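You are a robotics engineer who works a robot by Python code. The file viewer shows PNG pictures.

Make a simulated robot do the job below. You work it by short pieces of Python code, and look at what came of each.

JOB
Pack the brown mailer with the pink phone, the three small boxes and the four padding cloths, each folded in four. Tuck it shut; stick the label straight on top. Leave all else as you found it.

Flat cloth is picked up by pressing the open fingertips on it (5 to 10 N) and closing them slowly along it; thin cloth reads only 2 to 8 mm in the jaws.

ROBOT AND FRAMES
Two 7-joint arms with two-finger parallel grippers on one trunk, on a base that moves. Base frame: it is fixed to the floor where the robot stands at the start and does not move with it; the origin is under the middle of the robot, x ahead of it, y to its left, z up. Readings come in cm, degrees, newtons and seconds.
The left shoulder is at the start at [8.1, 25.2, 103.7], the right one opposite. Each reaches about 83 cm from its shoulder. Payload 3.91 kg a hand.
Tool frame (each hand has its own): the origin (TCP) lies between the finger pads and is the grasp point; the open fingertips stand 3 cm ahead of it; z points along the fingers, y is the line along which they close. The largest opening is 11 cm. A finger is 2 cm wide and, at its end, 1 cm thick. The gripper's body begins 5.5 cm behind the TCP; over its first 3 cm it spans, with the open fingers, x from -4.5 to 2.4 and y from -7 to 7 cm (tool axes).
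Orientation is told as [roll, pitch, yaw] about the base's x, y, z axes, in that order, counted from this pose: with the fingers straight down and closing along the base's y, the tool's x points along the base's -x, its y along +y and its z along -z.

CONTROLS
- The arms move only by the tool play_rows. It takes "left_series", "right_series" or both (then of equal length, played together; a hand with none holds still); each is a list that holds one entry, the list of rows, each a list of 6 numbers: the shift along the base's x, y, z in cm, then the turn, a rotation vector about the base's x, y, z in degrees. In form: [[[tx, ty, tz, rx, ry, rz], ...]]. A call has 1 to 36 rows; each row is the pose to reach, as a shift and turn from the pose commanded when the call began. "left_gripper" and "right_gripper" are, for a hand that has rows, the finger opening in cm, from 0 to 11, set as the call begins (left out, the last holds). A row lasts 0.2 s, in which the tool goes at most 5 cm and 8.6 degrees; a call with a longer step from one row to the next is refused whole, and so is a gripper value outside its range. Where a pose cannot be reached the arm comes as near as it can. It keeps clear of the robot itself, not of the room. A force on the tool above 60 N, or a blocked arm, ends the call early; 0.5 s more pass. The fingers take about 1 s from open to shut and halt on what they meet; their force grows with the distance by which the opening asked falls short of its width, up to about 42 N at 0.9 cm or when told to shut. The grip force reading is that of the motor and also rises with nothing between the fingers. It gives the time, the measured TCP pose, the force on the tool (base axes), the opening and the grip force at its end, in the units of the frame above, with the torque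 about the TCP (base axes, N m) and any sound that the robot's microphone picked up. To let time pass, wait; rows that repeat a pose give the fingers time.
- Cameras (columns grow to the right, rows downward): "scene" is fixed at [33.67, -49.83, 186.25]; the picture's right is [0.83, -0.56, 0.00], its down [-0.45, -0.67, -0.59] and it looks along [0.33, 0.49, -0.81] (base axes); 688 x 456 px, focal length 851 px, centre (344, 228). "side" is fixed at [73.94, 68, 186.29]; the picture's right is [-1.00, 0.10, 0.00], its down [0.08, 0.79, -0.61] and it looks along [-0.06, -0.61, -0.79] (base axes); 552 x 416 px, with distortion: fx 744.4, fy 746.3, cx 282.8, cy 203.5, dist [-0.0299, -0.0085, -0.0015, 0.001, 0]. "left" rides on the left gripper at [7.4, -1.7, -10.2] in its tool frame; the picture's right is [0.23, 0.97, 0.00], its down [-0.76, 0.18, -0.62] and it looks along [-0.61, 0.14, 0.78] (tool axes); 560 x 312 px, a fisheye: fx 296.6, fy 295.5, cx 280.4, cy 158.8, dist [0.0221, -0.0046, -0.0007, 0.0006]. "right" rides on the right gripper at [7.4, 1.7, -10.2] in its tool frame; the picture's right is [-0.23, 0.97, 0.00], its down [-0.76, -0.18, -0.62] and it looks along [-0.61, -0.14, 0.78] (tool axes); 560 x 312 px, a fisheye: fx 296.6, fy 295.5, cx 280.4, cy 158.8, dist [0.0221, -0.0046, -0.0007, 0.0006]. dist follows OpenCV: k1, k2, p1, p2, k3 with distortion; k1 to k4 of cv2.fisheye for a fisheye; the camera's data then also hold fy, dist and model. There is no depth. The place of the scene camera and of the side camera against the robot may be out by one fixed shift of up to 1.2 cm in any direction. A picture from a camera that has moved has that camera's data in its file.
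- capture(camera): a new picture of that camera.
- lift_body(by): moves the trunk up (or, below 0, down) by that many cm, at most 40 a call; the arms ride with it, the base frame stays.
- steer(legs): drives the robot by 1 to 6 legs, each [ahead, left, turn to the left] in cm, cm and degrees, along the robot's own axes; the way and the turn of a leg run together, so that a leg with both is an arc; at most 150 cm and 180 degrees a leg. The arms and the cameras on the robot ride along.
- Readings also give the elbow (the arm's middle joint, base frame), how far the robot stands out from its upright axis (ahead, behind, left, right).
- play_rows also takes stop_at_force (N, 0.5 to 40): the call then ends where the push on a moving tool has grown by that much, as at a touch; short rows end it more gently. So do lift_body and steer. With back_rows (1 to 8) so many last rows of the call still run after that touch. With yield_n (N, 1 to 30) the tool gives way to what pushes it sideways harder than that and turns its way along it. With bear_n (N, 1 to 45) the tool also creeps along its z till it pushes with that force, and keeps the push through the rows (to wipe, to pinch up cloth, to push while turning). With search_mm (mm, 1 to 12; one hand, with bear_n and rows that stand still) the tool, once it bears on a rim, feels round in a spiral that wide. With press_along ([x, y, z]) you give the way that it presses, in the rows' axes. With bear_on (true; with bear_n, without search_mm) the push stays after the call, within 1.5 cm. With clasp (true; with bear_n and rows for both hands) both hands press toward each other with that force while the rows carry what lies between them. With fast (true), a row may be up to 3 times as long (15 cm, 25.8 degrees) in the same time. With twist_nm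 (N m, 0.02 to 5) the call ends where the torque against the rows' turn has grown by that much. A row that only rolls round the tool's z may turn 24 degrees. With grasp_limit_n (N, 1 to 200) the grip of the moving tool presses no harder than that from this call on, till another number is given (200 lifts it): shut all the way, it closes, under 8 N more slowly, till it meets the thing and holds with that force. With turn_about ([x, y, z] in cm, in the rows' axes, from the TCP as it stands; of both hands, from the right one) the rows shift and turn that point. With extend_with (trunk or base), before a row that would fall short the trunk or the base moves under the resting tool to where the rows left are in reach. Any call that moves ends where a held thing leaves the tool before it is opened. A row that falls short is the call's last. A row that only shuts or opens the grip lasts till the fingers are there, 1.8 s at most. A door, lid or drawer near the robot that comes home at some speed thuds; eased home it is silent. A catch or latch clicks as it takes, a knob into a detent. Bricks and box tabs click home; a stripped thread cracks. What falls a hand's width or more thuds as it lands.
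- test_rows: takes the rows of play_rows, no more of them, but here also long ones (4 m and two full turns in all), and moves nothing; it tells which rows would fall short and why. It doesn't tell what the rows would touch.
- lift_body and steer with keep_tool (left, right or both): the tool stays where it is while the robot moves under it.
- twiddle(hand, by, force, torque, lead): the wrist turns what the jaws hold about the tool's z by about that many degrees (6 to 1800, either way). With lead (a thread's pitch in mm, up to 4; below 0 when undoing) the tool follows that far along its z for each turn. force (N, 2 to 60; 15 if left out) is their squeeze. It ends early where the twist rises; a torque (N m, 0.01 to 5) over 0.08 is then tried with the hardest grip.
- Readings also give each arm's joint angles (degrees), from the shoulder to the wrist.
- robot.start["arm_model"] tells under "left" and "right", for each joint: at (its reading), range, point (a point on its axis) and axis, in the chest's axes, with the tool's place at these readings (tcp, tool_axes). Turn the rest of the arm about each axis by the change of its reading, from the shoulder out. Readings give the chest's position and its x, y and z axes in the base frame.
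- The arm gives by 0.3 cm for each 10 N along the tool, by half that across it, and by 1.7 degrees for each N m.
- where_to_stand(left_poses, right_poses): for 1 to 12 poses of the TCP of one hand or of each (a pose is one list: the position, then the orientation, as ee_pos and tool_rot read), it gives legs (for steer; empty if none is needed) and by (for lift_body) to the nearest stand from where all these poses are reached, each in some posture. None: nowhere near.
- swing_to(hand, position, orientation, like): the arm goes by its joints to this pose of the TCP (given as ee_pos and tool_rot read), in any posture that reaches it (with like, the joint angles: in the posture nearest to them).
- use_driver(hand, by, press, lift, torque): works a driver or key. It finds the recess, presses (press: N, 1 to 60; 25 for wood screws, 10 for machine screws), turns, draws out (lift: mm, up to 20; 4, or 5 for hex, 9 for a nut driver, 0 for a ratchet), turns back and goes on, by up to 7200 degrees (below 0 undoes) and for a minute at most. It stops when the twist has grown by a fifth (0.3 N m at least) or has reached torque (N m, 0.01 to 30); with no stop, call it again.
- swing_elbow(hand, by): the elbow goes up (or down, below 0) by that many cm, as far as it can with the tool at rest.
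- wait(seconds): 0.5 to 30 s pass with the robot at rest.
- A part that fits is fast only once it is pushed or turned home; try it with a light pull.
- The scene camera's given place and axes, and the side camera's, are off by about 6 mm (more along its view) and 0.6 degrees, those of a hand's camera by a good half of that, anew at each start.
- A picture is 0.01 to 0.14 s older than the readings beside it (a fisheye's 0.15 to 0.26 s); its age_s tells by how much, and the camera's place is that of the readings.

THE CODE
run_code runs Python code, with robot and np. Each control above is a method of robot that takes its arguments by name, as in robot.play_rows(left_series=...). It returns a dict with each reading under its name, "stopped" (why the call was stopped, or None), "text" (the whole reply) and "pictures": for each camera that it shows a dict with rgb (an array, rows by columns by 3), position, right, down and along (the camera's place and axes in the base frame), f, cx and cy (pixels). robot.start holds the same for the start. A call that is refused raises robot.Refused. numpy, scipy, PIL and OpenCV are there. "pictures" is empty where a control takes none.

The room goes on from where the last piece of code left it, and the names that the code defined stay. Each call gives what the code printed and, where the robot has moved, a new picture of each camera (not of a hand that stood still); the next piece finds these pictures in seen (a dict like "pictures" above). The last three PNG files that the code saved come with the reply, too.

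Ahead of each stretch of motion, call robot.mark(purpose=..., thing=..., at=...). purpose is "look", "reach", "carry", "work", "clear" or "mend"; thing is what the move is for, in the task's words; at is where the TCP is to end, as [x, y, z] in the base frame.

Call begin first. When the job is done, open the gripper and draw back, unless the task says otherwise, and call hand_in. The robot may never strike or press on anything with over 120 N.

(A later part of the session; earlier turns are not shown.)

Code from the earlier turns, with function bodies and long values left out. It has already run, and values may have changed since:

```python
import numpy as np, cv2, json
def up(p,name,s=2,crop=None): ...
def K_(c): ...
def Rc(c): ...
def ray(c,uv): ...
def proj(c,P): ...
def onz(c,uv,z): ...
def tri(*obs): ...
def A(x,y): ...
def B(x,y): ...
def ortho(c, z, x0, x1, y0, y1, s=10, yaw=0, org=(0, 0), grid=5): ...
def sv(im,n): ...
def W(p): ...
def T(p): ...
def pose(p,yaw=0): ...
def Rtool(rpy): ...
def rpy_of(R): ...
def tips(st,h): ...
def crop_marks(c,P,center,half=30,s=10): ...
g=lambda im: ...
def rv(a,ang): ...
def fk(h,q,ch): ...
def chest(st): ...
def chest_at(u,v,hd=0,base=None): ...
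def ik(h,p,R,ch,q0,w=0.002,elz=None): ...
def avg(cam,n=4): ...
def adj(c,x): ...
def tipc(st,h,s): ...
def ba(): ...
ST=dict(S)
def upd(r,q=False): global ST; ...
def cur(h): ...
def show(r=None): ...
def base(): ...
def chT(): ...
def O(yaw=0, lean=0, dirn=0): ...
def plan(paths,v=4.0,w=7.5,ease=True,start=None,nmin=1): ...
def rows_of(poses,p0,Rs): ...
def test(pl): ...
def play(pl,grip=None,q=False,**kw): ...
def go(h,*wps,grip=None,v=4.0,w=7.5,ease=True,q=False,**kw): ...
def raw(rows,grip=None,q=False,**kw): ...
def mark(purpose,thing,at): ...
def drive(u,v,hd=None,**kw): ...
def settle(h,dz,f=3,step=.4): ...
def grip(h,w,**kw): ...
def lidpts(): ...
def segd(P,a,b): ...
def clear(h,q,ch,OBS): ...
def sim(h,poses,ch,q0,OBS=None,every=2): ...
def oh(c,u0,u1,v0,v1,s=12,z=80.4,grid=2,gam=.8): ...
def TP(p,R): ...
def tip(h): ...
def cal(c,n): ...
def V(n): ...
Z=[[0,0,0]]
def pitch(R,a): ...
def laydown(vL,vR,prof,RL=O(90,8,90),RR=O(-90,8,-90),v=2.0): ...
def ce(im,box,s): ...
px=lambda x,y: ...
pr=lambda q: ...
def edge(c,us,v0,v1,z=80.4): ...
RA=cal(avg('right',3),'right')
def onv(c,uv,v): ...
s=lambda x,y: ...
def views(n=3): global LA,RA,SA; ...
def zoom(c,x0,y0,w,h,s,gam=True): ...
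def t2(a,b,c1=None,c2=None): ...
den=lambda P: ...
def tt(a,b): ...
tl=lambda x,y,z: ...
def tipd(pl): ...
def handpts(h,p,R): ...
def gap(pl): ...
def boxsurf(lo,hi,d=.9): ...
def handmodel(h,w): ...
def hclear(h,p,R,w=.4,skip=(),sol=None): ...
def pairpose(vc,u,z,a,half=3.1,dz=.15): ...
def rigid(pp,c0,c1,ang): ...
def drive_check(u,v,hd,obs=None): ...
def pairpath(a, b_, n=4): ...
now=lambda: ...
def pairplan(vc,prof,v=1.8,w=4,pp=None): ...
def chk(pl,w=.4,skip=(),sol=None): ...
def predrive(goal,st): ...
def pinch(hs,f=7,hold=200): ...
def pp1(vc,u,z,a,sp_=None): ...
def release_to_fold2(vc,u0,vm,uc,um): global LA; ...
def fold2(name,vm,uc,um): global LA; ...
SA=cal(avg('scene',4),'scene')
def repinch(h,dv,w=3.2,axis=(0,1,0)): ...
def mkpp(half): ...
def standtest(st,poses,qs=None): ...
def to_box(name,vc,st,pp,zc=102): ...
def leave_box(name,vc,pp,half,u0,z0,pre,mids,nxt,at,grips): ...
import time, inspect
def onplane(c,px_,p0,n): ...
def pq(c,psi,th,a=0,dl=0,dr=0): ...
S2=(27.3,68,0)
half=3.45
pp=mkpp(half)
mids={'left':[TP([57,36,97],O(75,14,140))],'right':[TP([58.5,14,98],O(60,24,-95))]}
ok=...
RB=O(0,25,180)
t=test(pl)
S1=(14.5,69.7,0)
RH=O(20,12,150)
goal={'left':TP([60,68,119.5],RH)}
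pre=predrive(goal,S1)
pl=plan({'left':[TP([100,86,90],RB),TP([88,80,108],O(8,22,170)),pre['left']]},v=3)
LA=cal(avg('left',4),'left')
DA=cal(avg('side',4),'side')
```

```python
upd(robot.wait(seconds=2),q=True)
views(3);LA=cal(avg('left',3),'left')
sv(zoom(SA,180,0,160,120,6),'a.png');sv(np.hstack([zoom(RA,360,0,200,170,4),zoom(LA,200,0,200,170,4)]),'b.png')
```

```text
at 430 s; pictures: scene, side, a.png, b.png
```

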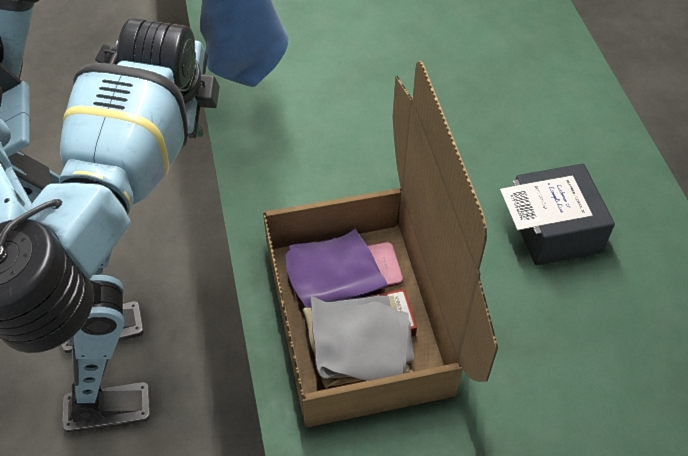

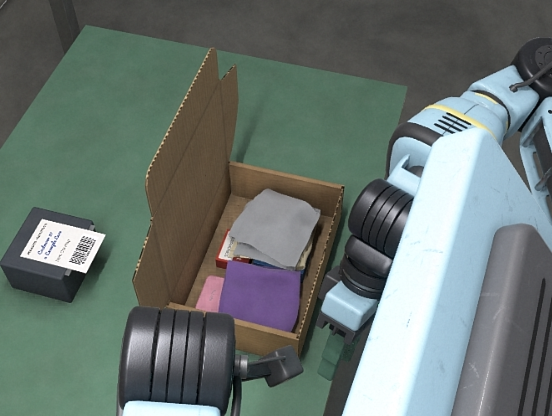

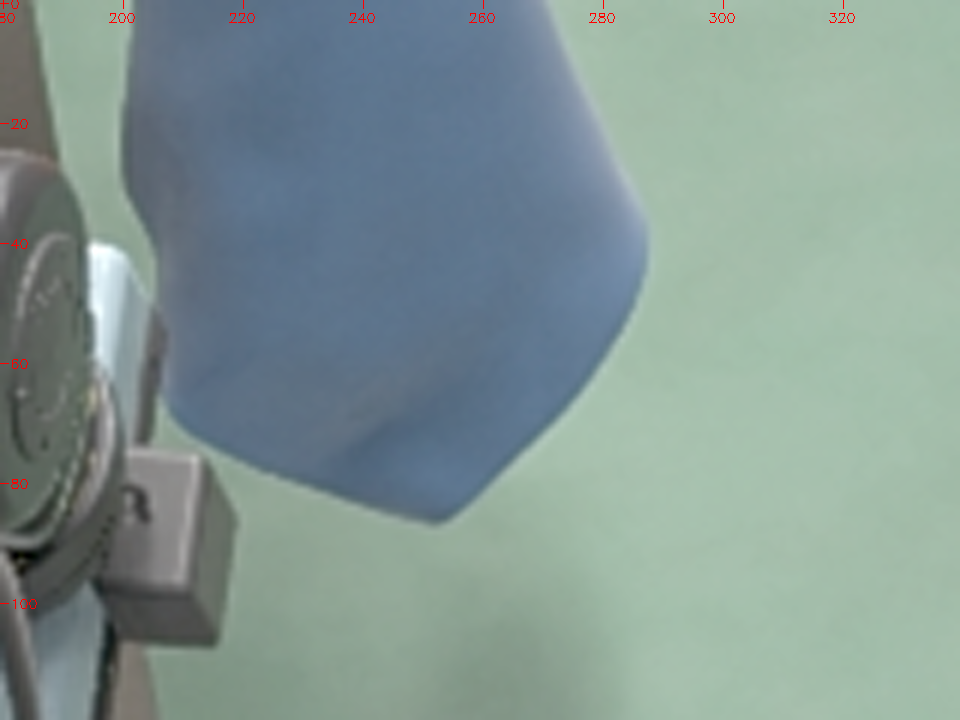

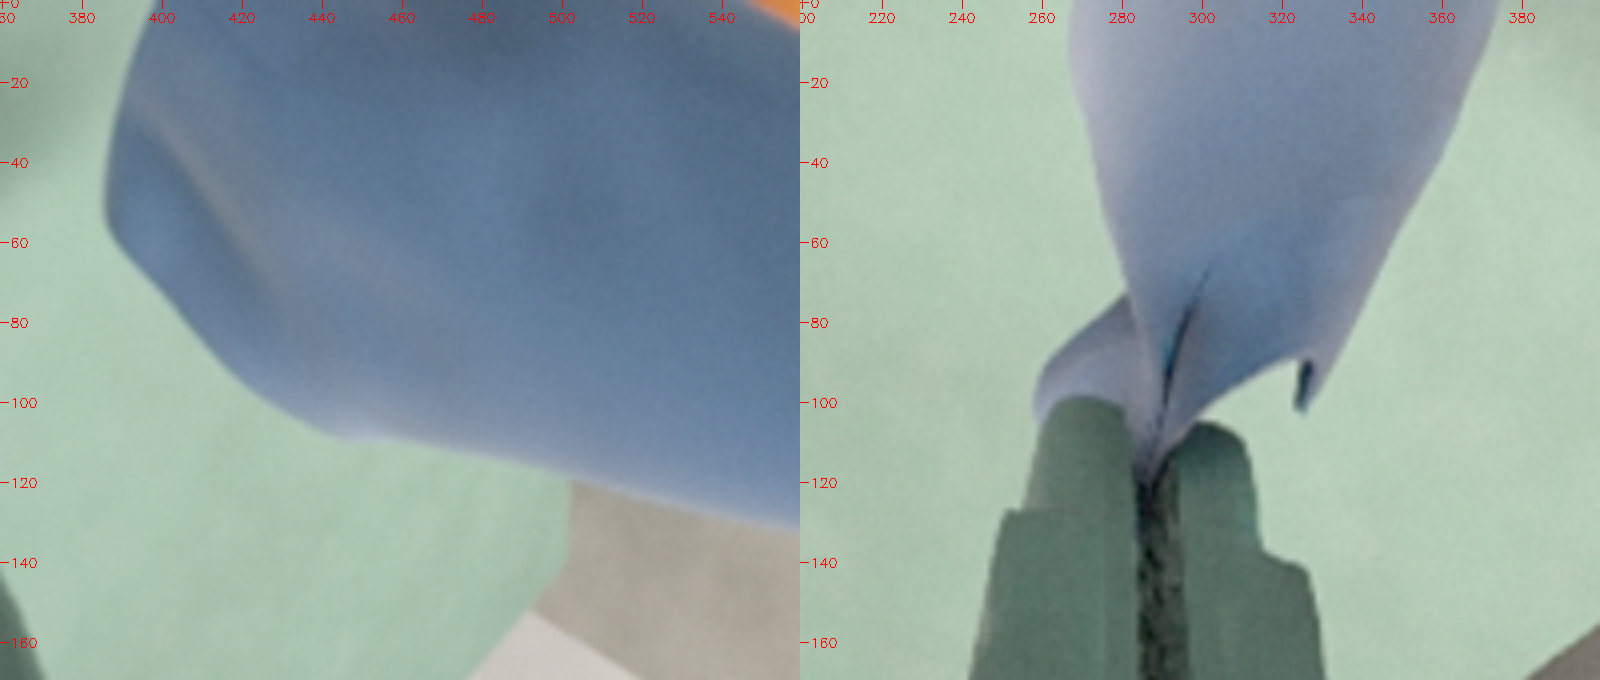

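```python
def onsph(c,px_,p0,r):
    o=np.array(c['position'],float);d=ray(c,px_);d=d[1] if isinstance(d,tuple) else d;d=d/np.linalg.norm(d);q=o-W(p0);b=q@d;t=-b+np.sqrt(max(b*b-q@q+r*r,0));return T(o+t*d)
tl_=tip('left');print(tl_)
for r_ in(18,22): print(r_,[ (onsph(LA,p,tl_,r_)-tl_).round(1) for p in((325,102),(260,100),(326,90),(280,74))])
print(t2((386,54),(252,86)),t2((445,108),(287,42)))
print([l for l in ST['text'].split('\n') if 'allow' in l])
for y in(-40,-55,-70):
    print(y);pl=plan({'left':[TP([60,68,119.5],O(y,12,150))]},v=3);test(pl);sim('left',pl['left'],chT(),ST['left_joint angles'],None,every=50)
```

```text
[ 59.97  67.96 119.06]
18 [array([  6.2,   5.9, -15.8]), array([ 10. ,  -0. , -14.9]), array([  5.2,   5.3, -16.4]), array([  6.9,   0.2, -16.6])]
22 [array([  8. ,   7. , -19.3]), array([ 12.3,   0.3, -18.2]), array([  6.9,   6.2, -19.9]), array([  8.8,   0.6, -20.2])]
(array([57.4, 62.2, 92. ]), np.float64(0.24)) (array([63.7, 63.9, 97.7]), np.float64(0.68))
[]
-40
10 rows: every row is in reach
0 [ 59.4  68.3 122. ] err 0.0 [154  13 -95  89 -61  87 -87] 
9 [ 59.5  68.3 122.4] err 0.0 [ 149   13  -87   88  -66   92 -142] 
-55
12 rows: every row is in reach
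0 [ 59.4  68.3 122. ] err 0.0 [154  13 -95  89 -61  87 -87] 
11 [ 59.5  68.3 122.4] err 0.0 [ 147   13  -86   89  -67   93 -156] 
-70
14 rows: every row is in reach
0 [ 59.4  68.3 122. ] err 0.0 [154  13 -95  89 -61  87 -87] 
13 [ 59.5  68.3 122.4] err 0.0 [ 146   13  -84   89  -69   95 -171]
at 430 s; pictures: scene, side
```

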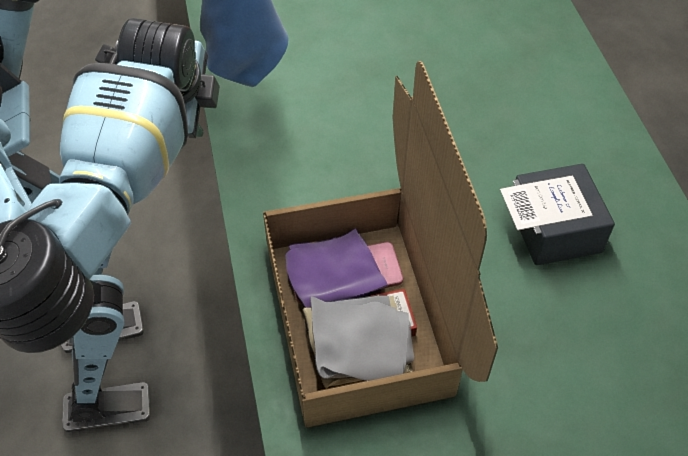

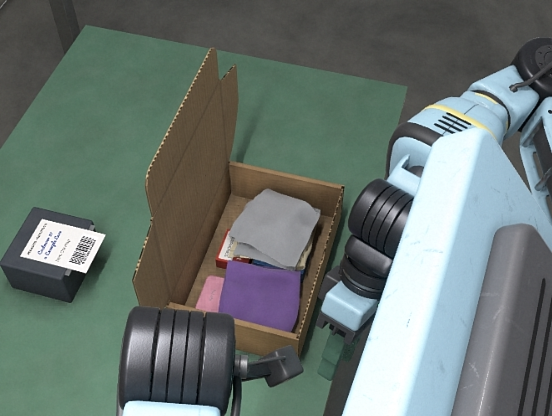

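```python
RV=O(-92,85,-92)
pl=plan({'left':[TP([60,68.5,119.5],O(-50,10,150))],'right':[TP([57,48,100],O(-60,55,-100)),TP([61,50,99],RV)]},v=2,w=5)
chk({'right':pl['right']},3.6);print(min(gap(pl)))
mark('reach','blue cloth',TP([61,60,99],RV)[0])
if 'every row' in test(pl): play(pl)
upd(robot.wait(seconds=3),q=True)
views(2);LA=cal(avg('left',2),'left')
sv(zoom(SA,180,0,160,120,6),'a.png');sv(np.hstack([zoom(RA,150,0,280,312,3),zoom(LA,150,0,280,312,3)]),'b.png')
```

```text
Traceback (most recent call last):
  File "code127", line 2, in <module>
    pl=plan({'left':[TP([60,68.5,119.5],O(-50,10,150))],'right':[TP([57,48,100],O(-60,55,-100)),TP([61,50,99],RV)]},v=2,w=5)
  File "code9", line 34, in plan
    k=np.r_[0,np.cumsum(np.max([met(np.diff(D[h],axis=0)) for h in hs],0)+1e-3)]
                        ~~~~~~^^^^^^^^^^^^^^^^^^^^^^^^^^^^^^^^^^^^^^^^^^^
ValueError: setting an array element with a sequence. The requested array has an inhomogeneous shape after 1 dimensions. The detected shape was (2,) + inhomogeneous part.
at 430 s; pictures: none, as the robot has not moved
```

```python
RV=O(-92,85,-92)
pl=plan({'left':[TP([60,68.2,119.4],O(-18,11,150)),TP([60,68.5,119.5],O(-50,10,150))],'right':[TP([57,48,100],O(-60,55,-100)),TP([61,50,99],RV)]},v=2,w=5)
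chk({'right':pl['right']},3.6);print(min(gap(pl)))
mark('reach','blue cloth',TP([61,60,99],RV)[0])
if 'every row' in test(pl): play(pl);upd(robot.wait(seconds=3),q=True)
views(1);LA=cal(avg('left',1),'left')
sv(zoom(SA,180,0,160,120,6),'a.png');sv(np.hstack([zoom(RA,150,0,280,312,3),zoom(LA,150,0,280,312,3)]),'b.png')
```

```text
right min clearance (6.3, 'leftw') row 21 of 22 last (6.3, 'leftw')
19.6
22 rows: every row is in reach
t 435.2 stopped: None
  > left joints allow a turn about the tool's z of: [20.0, -330.0]
  > right joints allow a turn about the tool's z of: [300.0, -70.0]
l [ 59.57  68.72 122.43] [  3.4  -9.6 -50.2] F [ 0.4  0.5 -0.2] w 0.34 g 25.0 el [ 49.  99. 133.] q [ 146   13  -85   87  -67   96 -152]
r [60.93 47.03 99.21] [ -0.6  84.8 -92.6] F [-0.4  1.9 -1.8] w 3.56 g 0.1 el [ 35.  14. 113.] q [ 106   68 -104  101    1   54 -112]
at 438 s; pictures: scene, right, left, side, a.png, b.png
```

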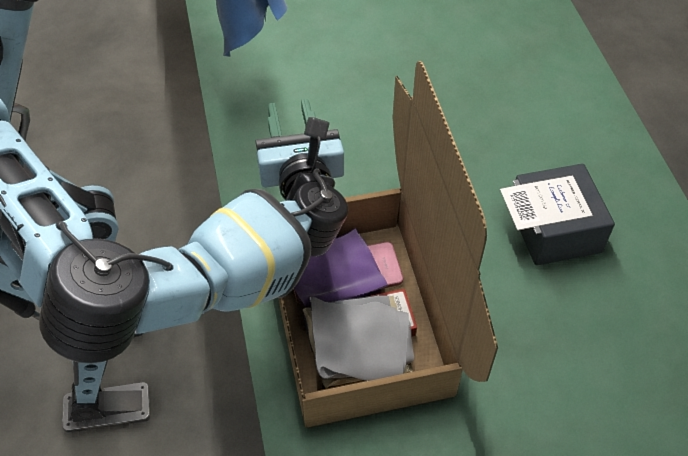

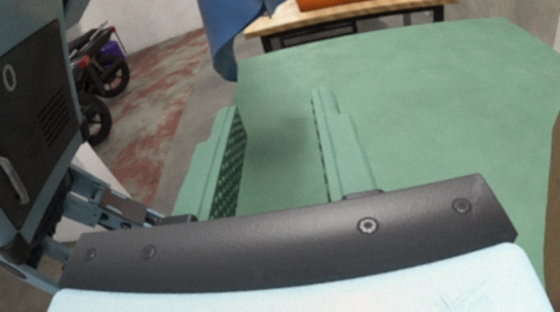

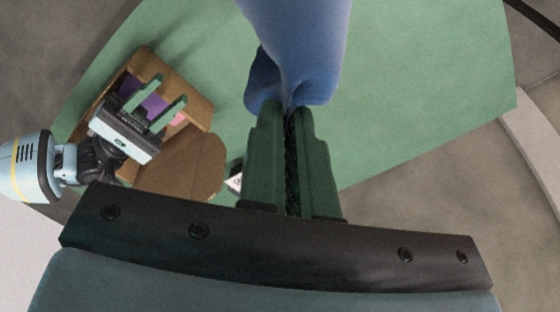

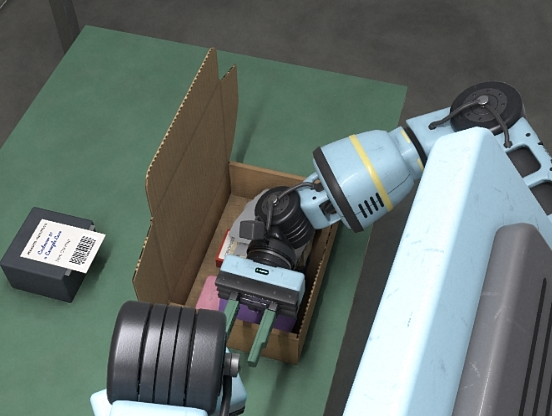

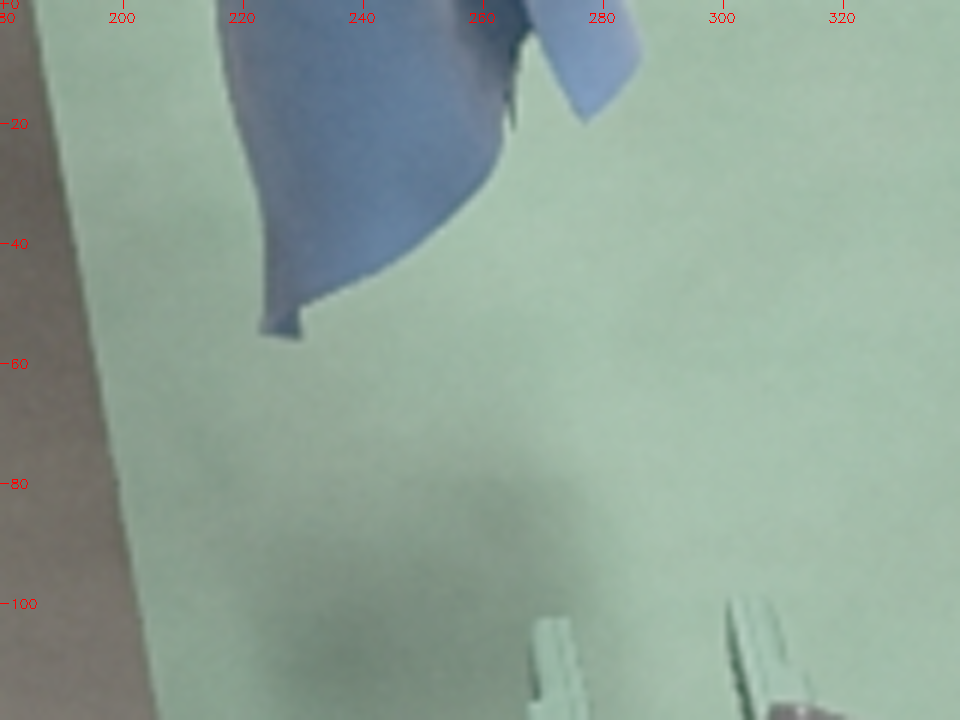

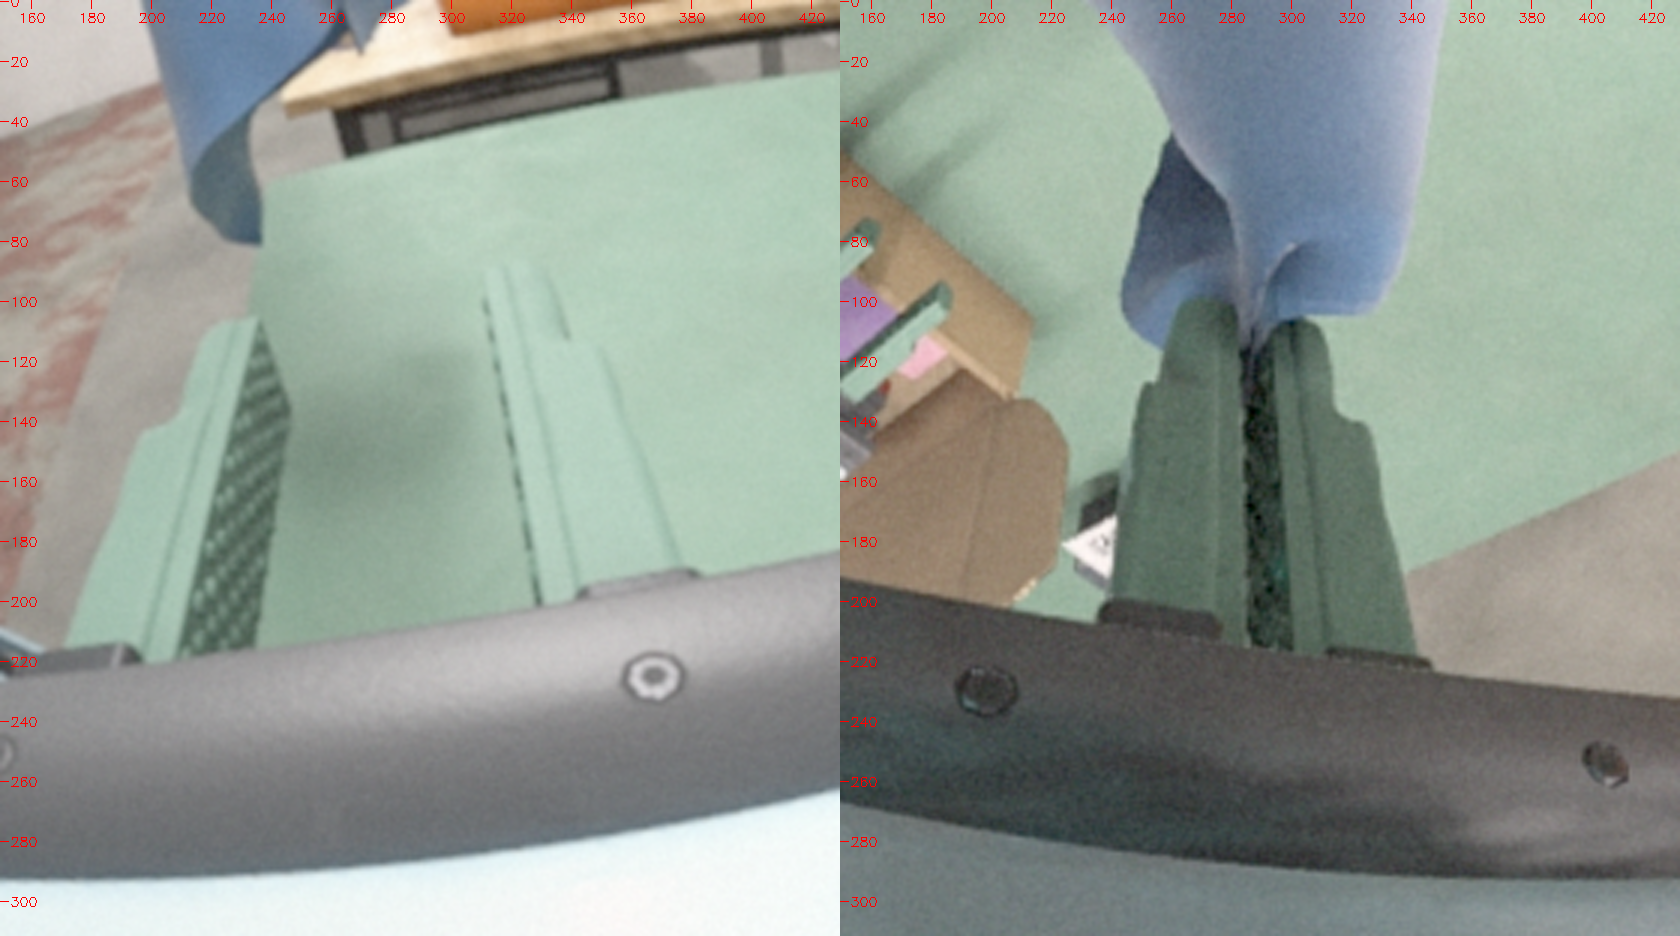

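```python
tl_=tip('left')
for n,a,b_ in(('bottom',(236,81),(229.5,55.5)),('thin',(270,18),(265,22)),('curl',(212,60),(223,54))):
    P,e=t2(a,b_);print(n,P,e,round(np.linalg.norm(P-tl_),1),proj(LA,W(P)))
for v_ in(62,66,70): P=onv(SA,(277,20),v_);print(P,round(np.linalg.norm(P-tl_),1),proj(RA,W(P)),proj(LA,W(P)))
ims=[]
for i in range(4):
    c=robot.capture(camera='scene');ims.append(zoom(c['pictures']['scene'],200,0,110,80,4));c2=robot.capture(camera='right');ims[-1]=np.vstack([ims[-1],zoom(c2['pictures']['right'],190,0,110,100,4)]);print(c.get('t'));time.sleep(.3)
sv(np.hstack(ims),'a.png')
```

```text
bottom [55.  71.8 90.3] 0.21 29.8 [277.13 -62.98]
thin [61.2 70.  97.8] 0.05 21.8 [298.11  -4.  ]
curl [54.1 66.6 95.8] 0.19 24.5 [235.   -36.75]
[ 62.14  62.   104.66] 16.3 [265.08 -35.51] [242.95  68.7 ]
[ 62.65  66.   101.28] 18.6 [278.27  -7.33] [277.25  36.52]
[63.15 70.   97.89] 21.9 [287.55  13.22] [308.17   9.22]
None
None
None
None
at 438 s; pictures: a.png
```

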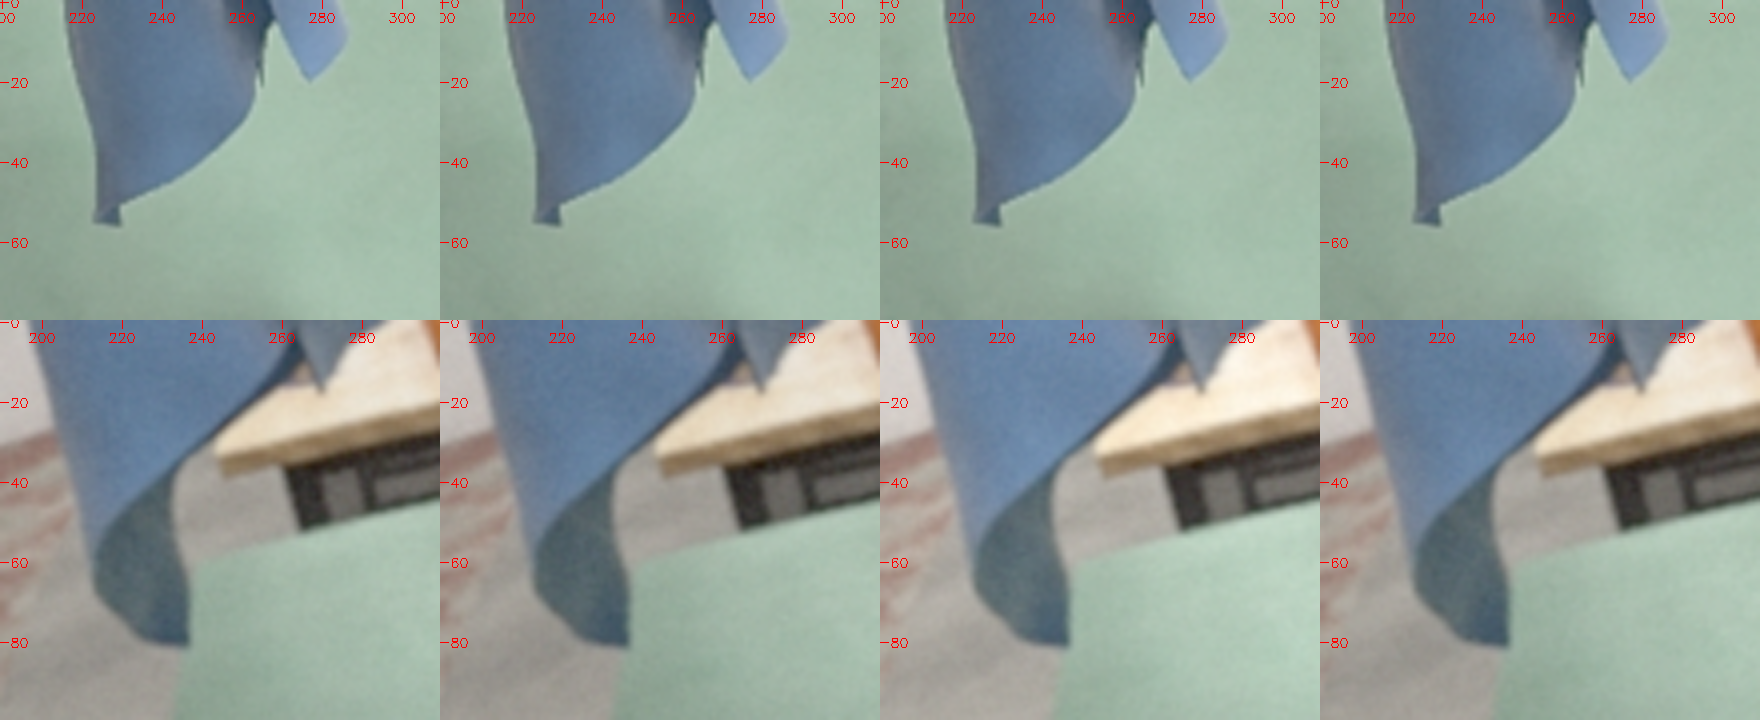

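```python
pl=plan({'left':[TP([60,68.5,113],O(-50,10,150))],'right':[TP([62,55,98.5],RV)]},v=1.2,w=5)
chk({'right':pl['right']},3.6);print(min(gap(pl)))
if 'every row' in test(pl): play(pl,q=True)
views(3);LA=cal(avg('left',3),'left')
sv(zoom(SA,200,0,130,120,7),'a.png');sv(np.hstack([zoom(RA,170,0,200,200,4),zoom(LA,200,0,200,200,4)]),'b.png')
```

```text
right min clearance (6.3, 'leftw') row 0 of 7 last (6.3, 'leftw')
18.8
7 rows: every row is in reach
at 440 s; pictures: scene, right, left, side, a.png, b.png
```

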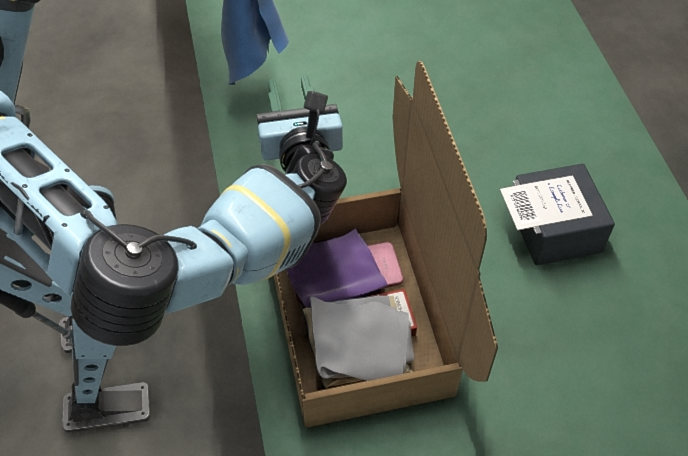

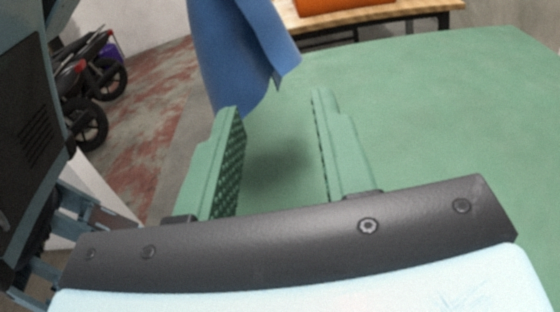

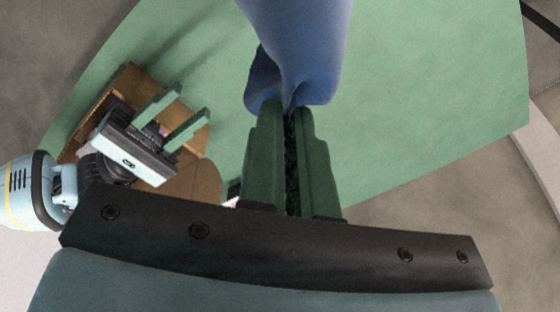

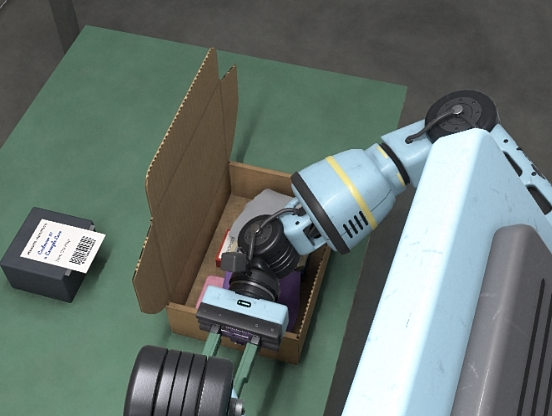

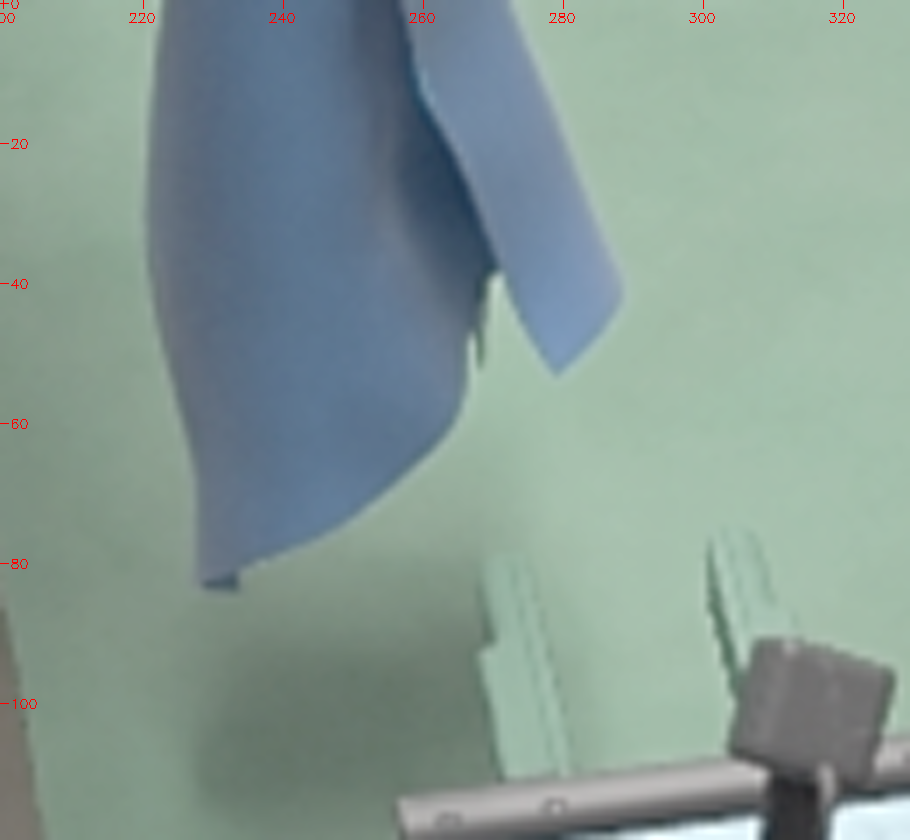

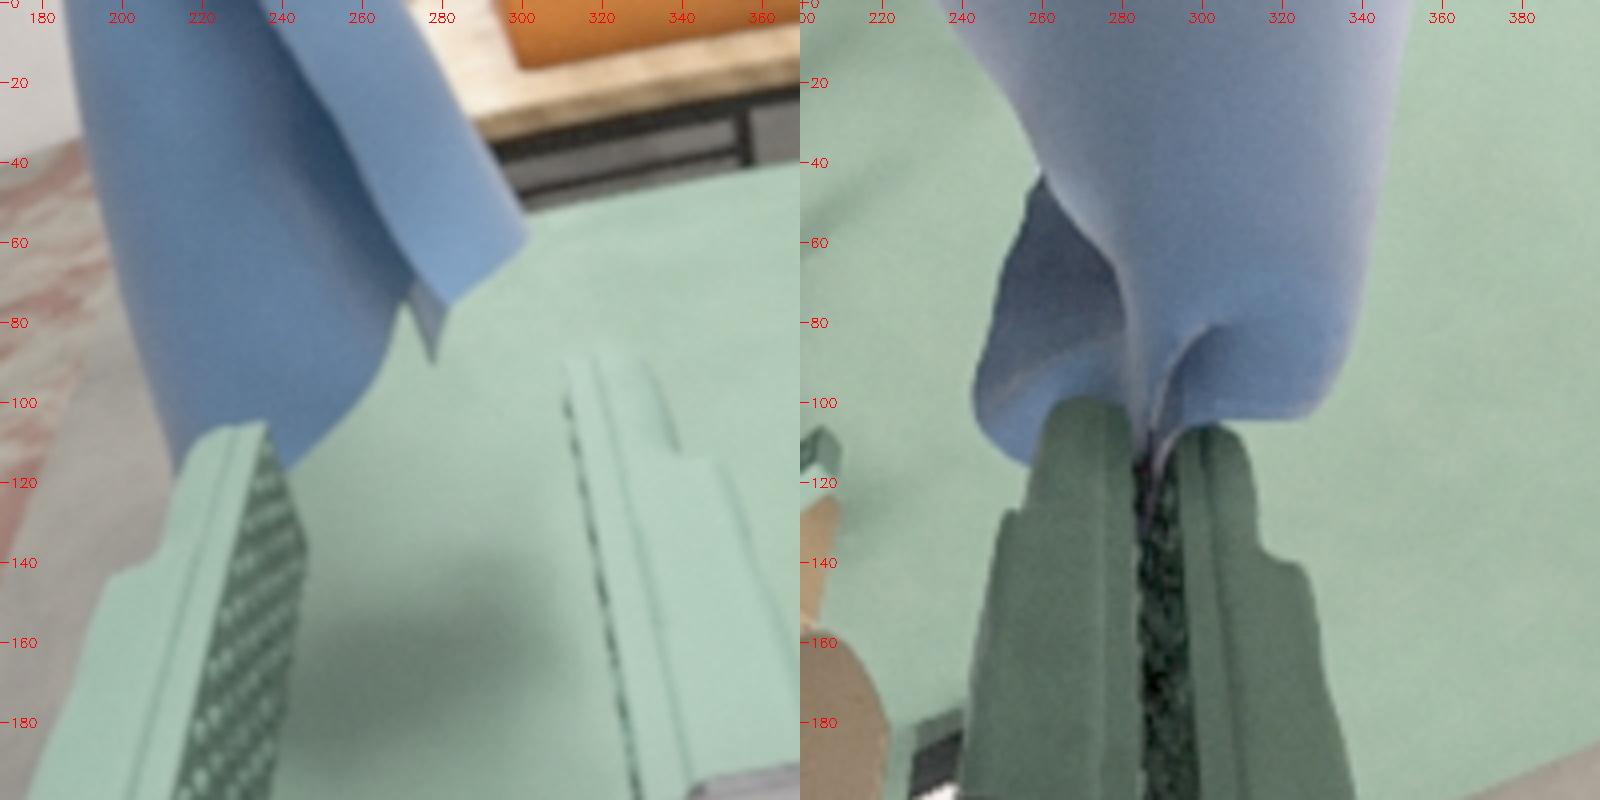

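```python
tl_=tip('left');print(tl_,tip('right'))
p,R=cur('right')
# bias from the fingertips' top inner corners
w=ST['right_width']
for s_,a,b_ in((-1,(235.5,104.5),(274.5,78.5)),(1,(310.5,88),(301.5,76))):
    Q=p+R@np.array([.9,s_*w/2,3]);print('finger',Q,proj(RA,W(Q)),proj(SA,W(Q)),t2(a,b_))
for n,a,b_ in(('B',(281.5,76),(279.3,53)),('bend',(302,58.5),(288.5,42)),('A',(278,91),(268,52.5))):
    P,e=t2(a,b_);print(n,P,e,round(np.linalg.norm(P-tl_),1),proj(LA,W(P)))
for v_ in(61,62,63,64,65,66,67):
    P=onv(RA,(281.5,76),v_);Q=onv(RA,(302,58.5),v_);print(v_,P,round(np.linalg.norm(P-tl_),1),proj(LA,W(P)).round(),proj(SA,W(P)).round(1),'|',Q,proj(LA,W(Q)).round(),proj(SA,W(Q)).round(1))
```

```text
[ 60.06  68.53 112.99] [61.98 55.02 98.56]
finger [60.2  55.16 99.46] [237.08 101.69] [274.33  80.88] (array([60.2, 55.5, 99.3]), np.float64(0.24))
finger [63.76 55.03 99.47] [307.05  86.97] [298.66  77.66] (array([64.1, 55.6, 99.1]), np.float64(0.18))
B [62.4 65.4 95.1] 0.18 18.3 [270.88  39.7 ]
bend [64.4 67.5 95.3] 0.03 18.2 [298.09  43.18]
A [61.3 71.  90.6] 0.12 22.6 [305.11  -9.35]
61 [62.41 61.   97.31] 17.6 [238.  72.] [282.9  62.4] | [64.05 61.   98.29] [247.  87.] [293.3  55.8]
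62 [62.37 62.   96.8 ] 17.6 [245.  64.] [281.6  60.5] | [64.09 62.   97.83] [255.  80.] [292.5  53.6]
63 [62.32 63.   96.29] 17.7 [252.  56.] [280.4  58.6] | [64.14 63.   97.37] [263.  73.] [291.7  51.5]
64 [62.28 64.   95.77] 17.9 [260.  49.] [279.1  56.8] | [64.18 64.   96.91] [271.  66.] [290.9  49.3]
65 [62.23 65.   95.26] 18.2 [267.  41.] [277.9  55. ] | [64.22 65.   96.46] [278.  59.] [290.1  47.2]
66 [62.19 66.   94.75] 18.5 [274.  34.] [276.7  53.2] | [64.27 66.   96.  ] [286.  53.] [289.3  45.2]
67 [62.14 67.   94.24] 18.9 [281.  27.] [275.5  51.4] | [64.31 67.   95.54] [294.  46.] [288.5  43.1]
at 440 s; pictures: none, as the robot has not moved
```

```python
RV2=O(-100,85,-100)
pl=plan({'right':[TP([62.1,61.5,96.6],RV2),TP([63.0,66.7,96.4],RV2)]},v=1.5,w=4)
chk(pl,3.4)
mark('reach','blue cloth',pl['right'][-1][0])
if 'every row' in test(pl): play(pl,q=True)
views(2);LA=cal(avg('left',2),'left')
sv(zoom(SA,220,0,110,100,8),'a.png');sv(np.hstack([zoom(RA,170,0,200,200,4),zoom(LA,180,0,200,200,4)]),'b.png')
```

```text
right min clearance (4.5, 'leftw') row 5 of 10 last (5.0, 'leftw')
10 rows: every row is in reach
at 443 s; pictures: scene, right, side, a.png, b.png
```

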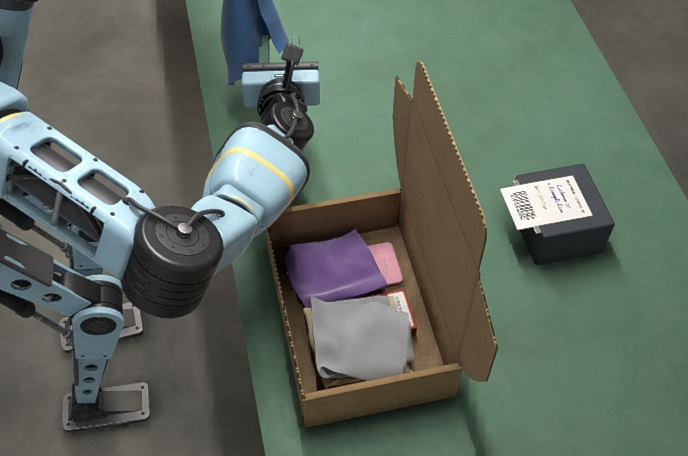

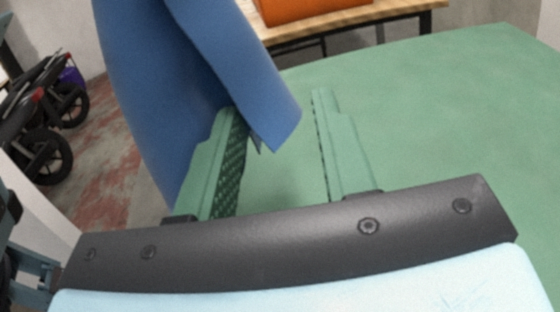

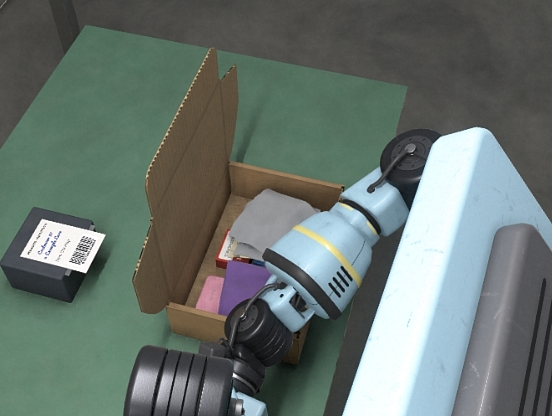

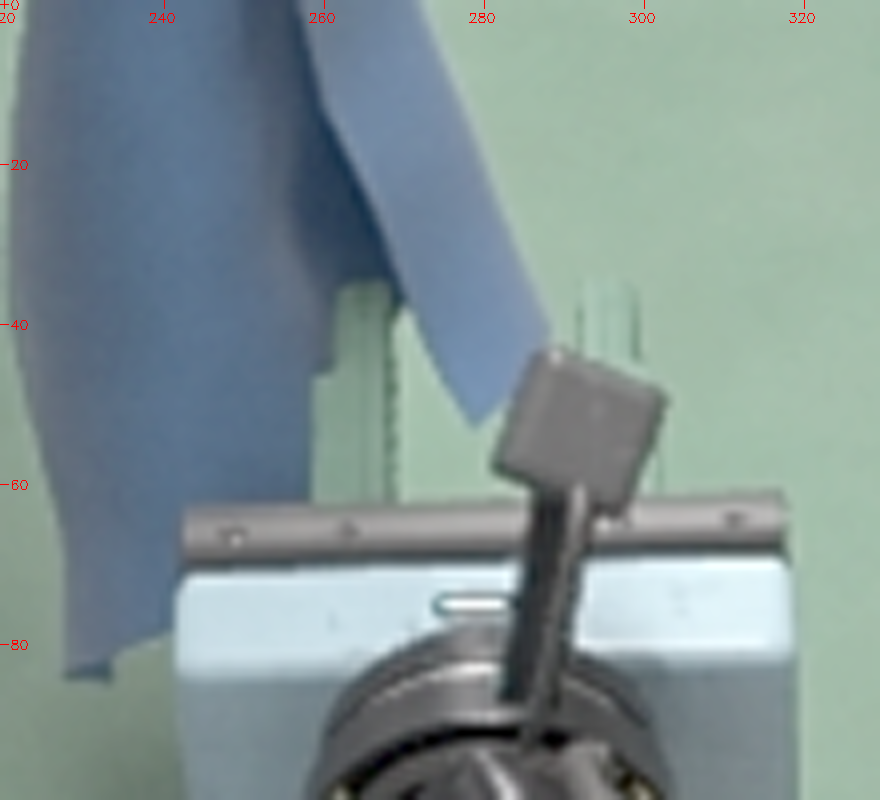

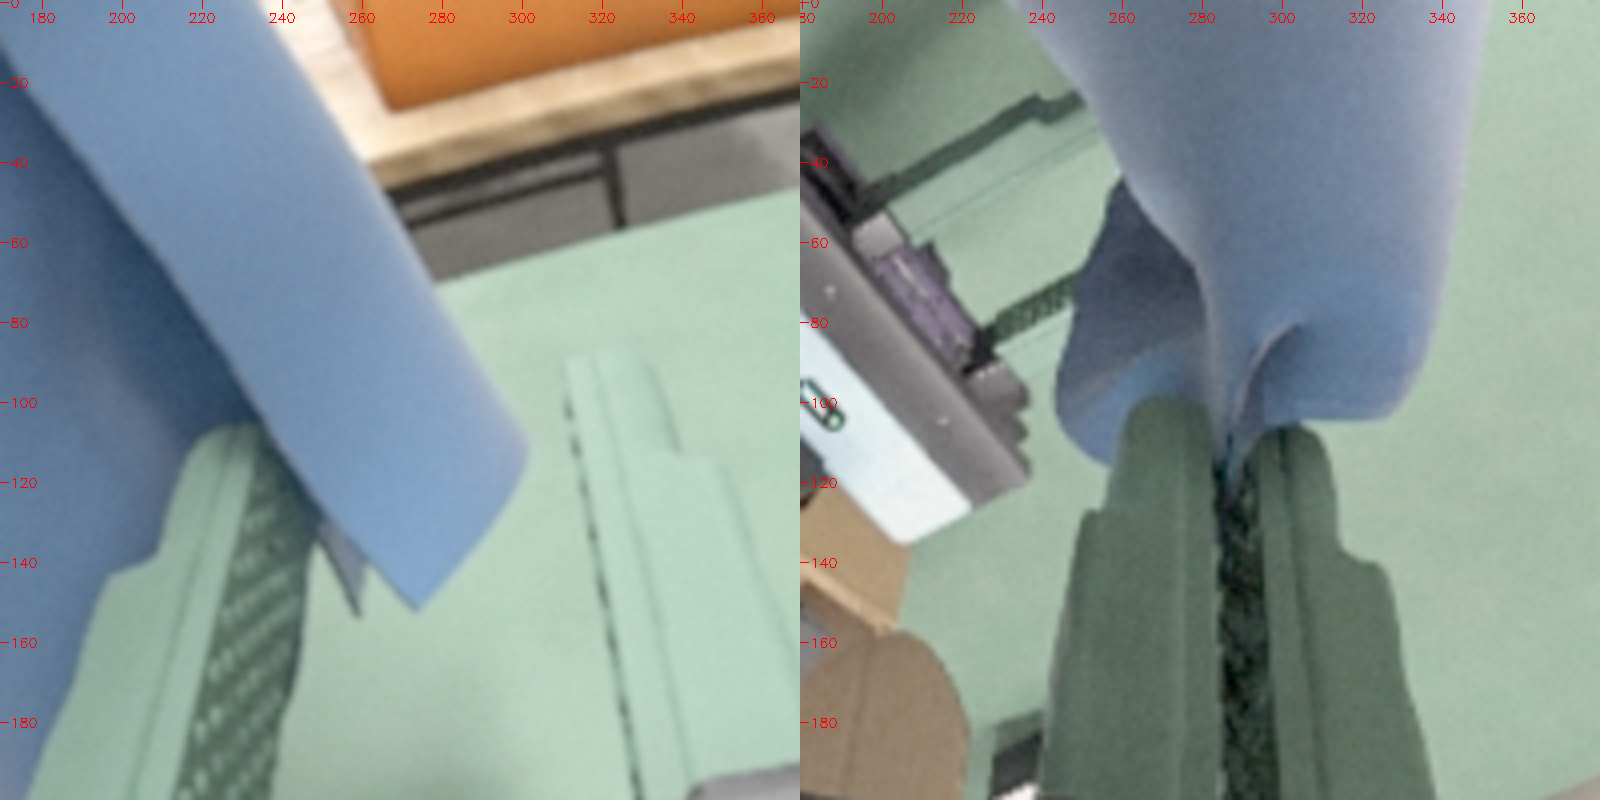

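```python
p,R=cur('right')
for a,b_ in(((273.5,152),(279.3,53)),((301.5,112),(288.5,42))):
    P,e=t2(a,b_);print(P,e,'tool',(R.T@(P-p)).round(1))
P,e=t2((273.5,152),(279.3,53));q=R.T@(P-p)
if 0<q[2]<2.0:
    mark('work','blue cloth',p)
    raw({'right':Z},grip={'right':0},grasp_limit_n=25,q=True);raw({'right':Z},q=True);print(ST['right_width'],ST['right_grip_force'])
views(2);sv(zoom(RA,170,0,200,220,4),'b.png')
```

```text
[62.3 63.9 96.4] 0.2 tool [-0.2 -0.2  0.1]
[64.5 68.3 94.6] 0.03 tool [-1.6  1.2  5. ]
0.18 25.9
at 445 s; pictures: scene, right, side, b.png
```

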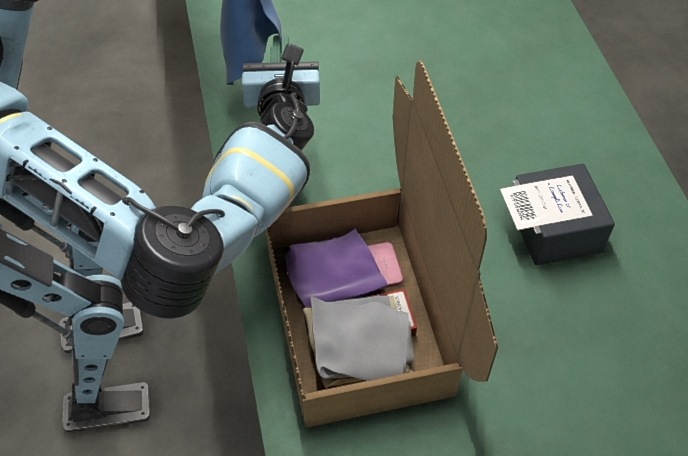

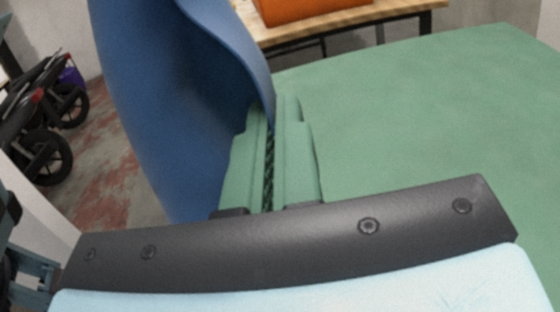

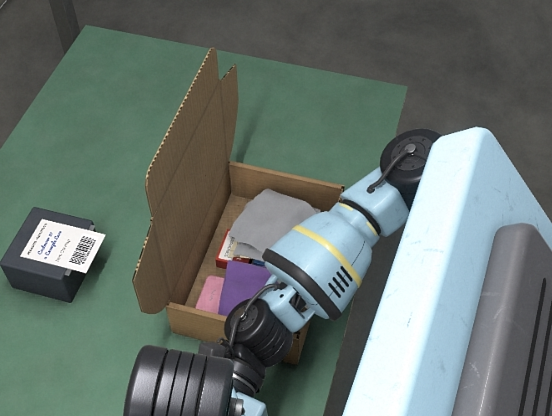

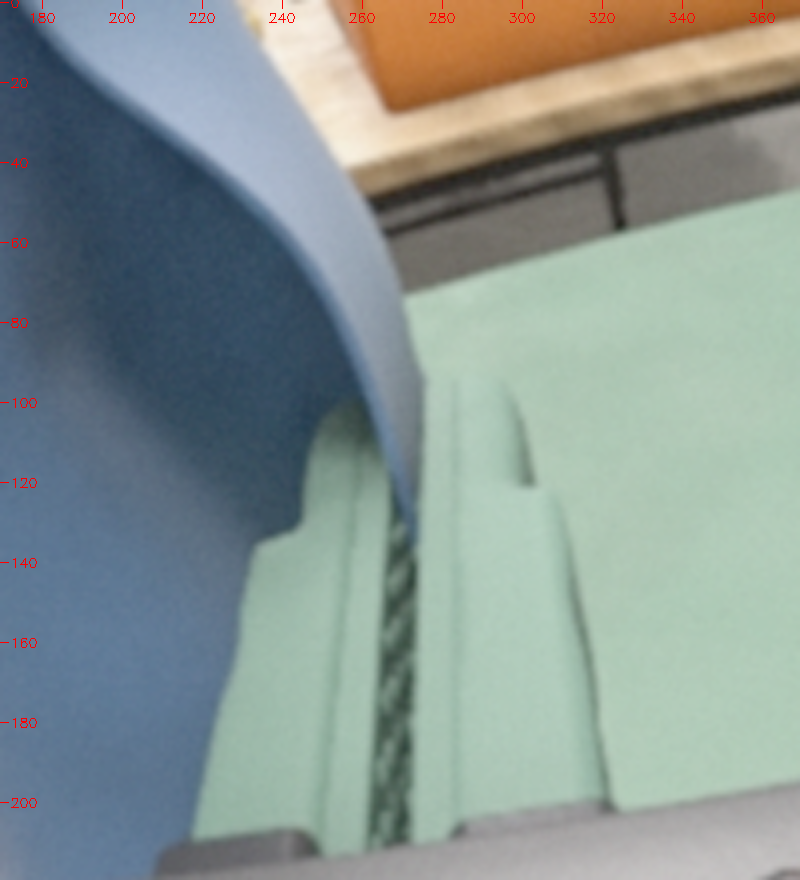

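```python
d0=np.linalg.norm(tip('left')-tip('right'));print(d0)
Lw=[];Rw=[]
for s_ in(.33,.66,1):
    ang=np.radians(7+s_*83);c=np.array([61.5+2.5*s_,67.6,104.7+5.3*s_]);d=16.7+.3*s_
    e=np.array([-.17*(1-s_),np.sin(ang),np.cos(ang)]);e/=np.linalg.norm(e)
    Lw.append(TP(c+e*d/2,O(-50+60*s_,10+2*s_,150-60*s_)));Rw.append(TP(c-e*d/2,O(-100+10*s_,85-60*s_,-100+10*s_)))
pl=plan({'left':Lw,'right':Rw},v=2,w=5)
chk(pl);print(min(gap(pl)),min(tipd(pl)),max(tipd(pl)))
mark('work','blue cloth',Rw[-1][0])
if 'every row' in test(pl) and min(gap(pl))>2: play(pl)
views(2);LA=cal(avg('left',2),'left')
sv(zoom(SA,200,0,150,150,6),'a.png')
```

```text
17.00667501690287
left min clearance (26.8, 'wings') row 0 of 14 last (29.5, 'table')
right min clearance (6.1, 'leftw') row 0 of 14 last (12.5, 'wings')
8.7 16.7 17.0
14 rows: every row is in reach
t 448.0 stopped: None
  > left joints allow a turn about the tool's z of: [70.0, -300.0]
  > right joints allow a turn about the tool's z of: [230.0, -140.0]
l [ 64.02  76.74 112.89] [-12.2   2.3   9.4] F [ 0.3 -0.6 -0.3] w 0.34 g 25.4 el [ 49. 107. 128.] q [ 139   28  -96   93  -63   83 -105]
r [ 64.03  57.78 112.67] [ -0.1  24.9 -90.3] F [ 0.3  2.  -0.4] w 0.18 g 26.1 el [ 42.  28. 135.] q [ 161   32 -129   99  -35   59  -48]
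at 448 s; pictures: scene, right, left, side, a.png
```

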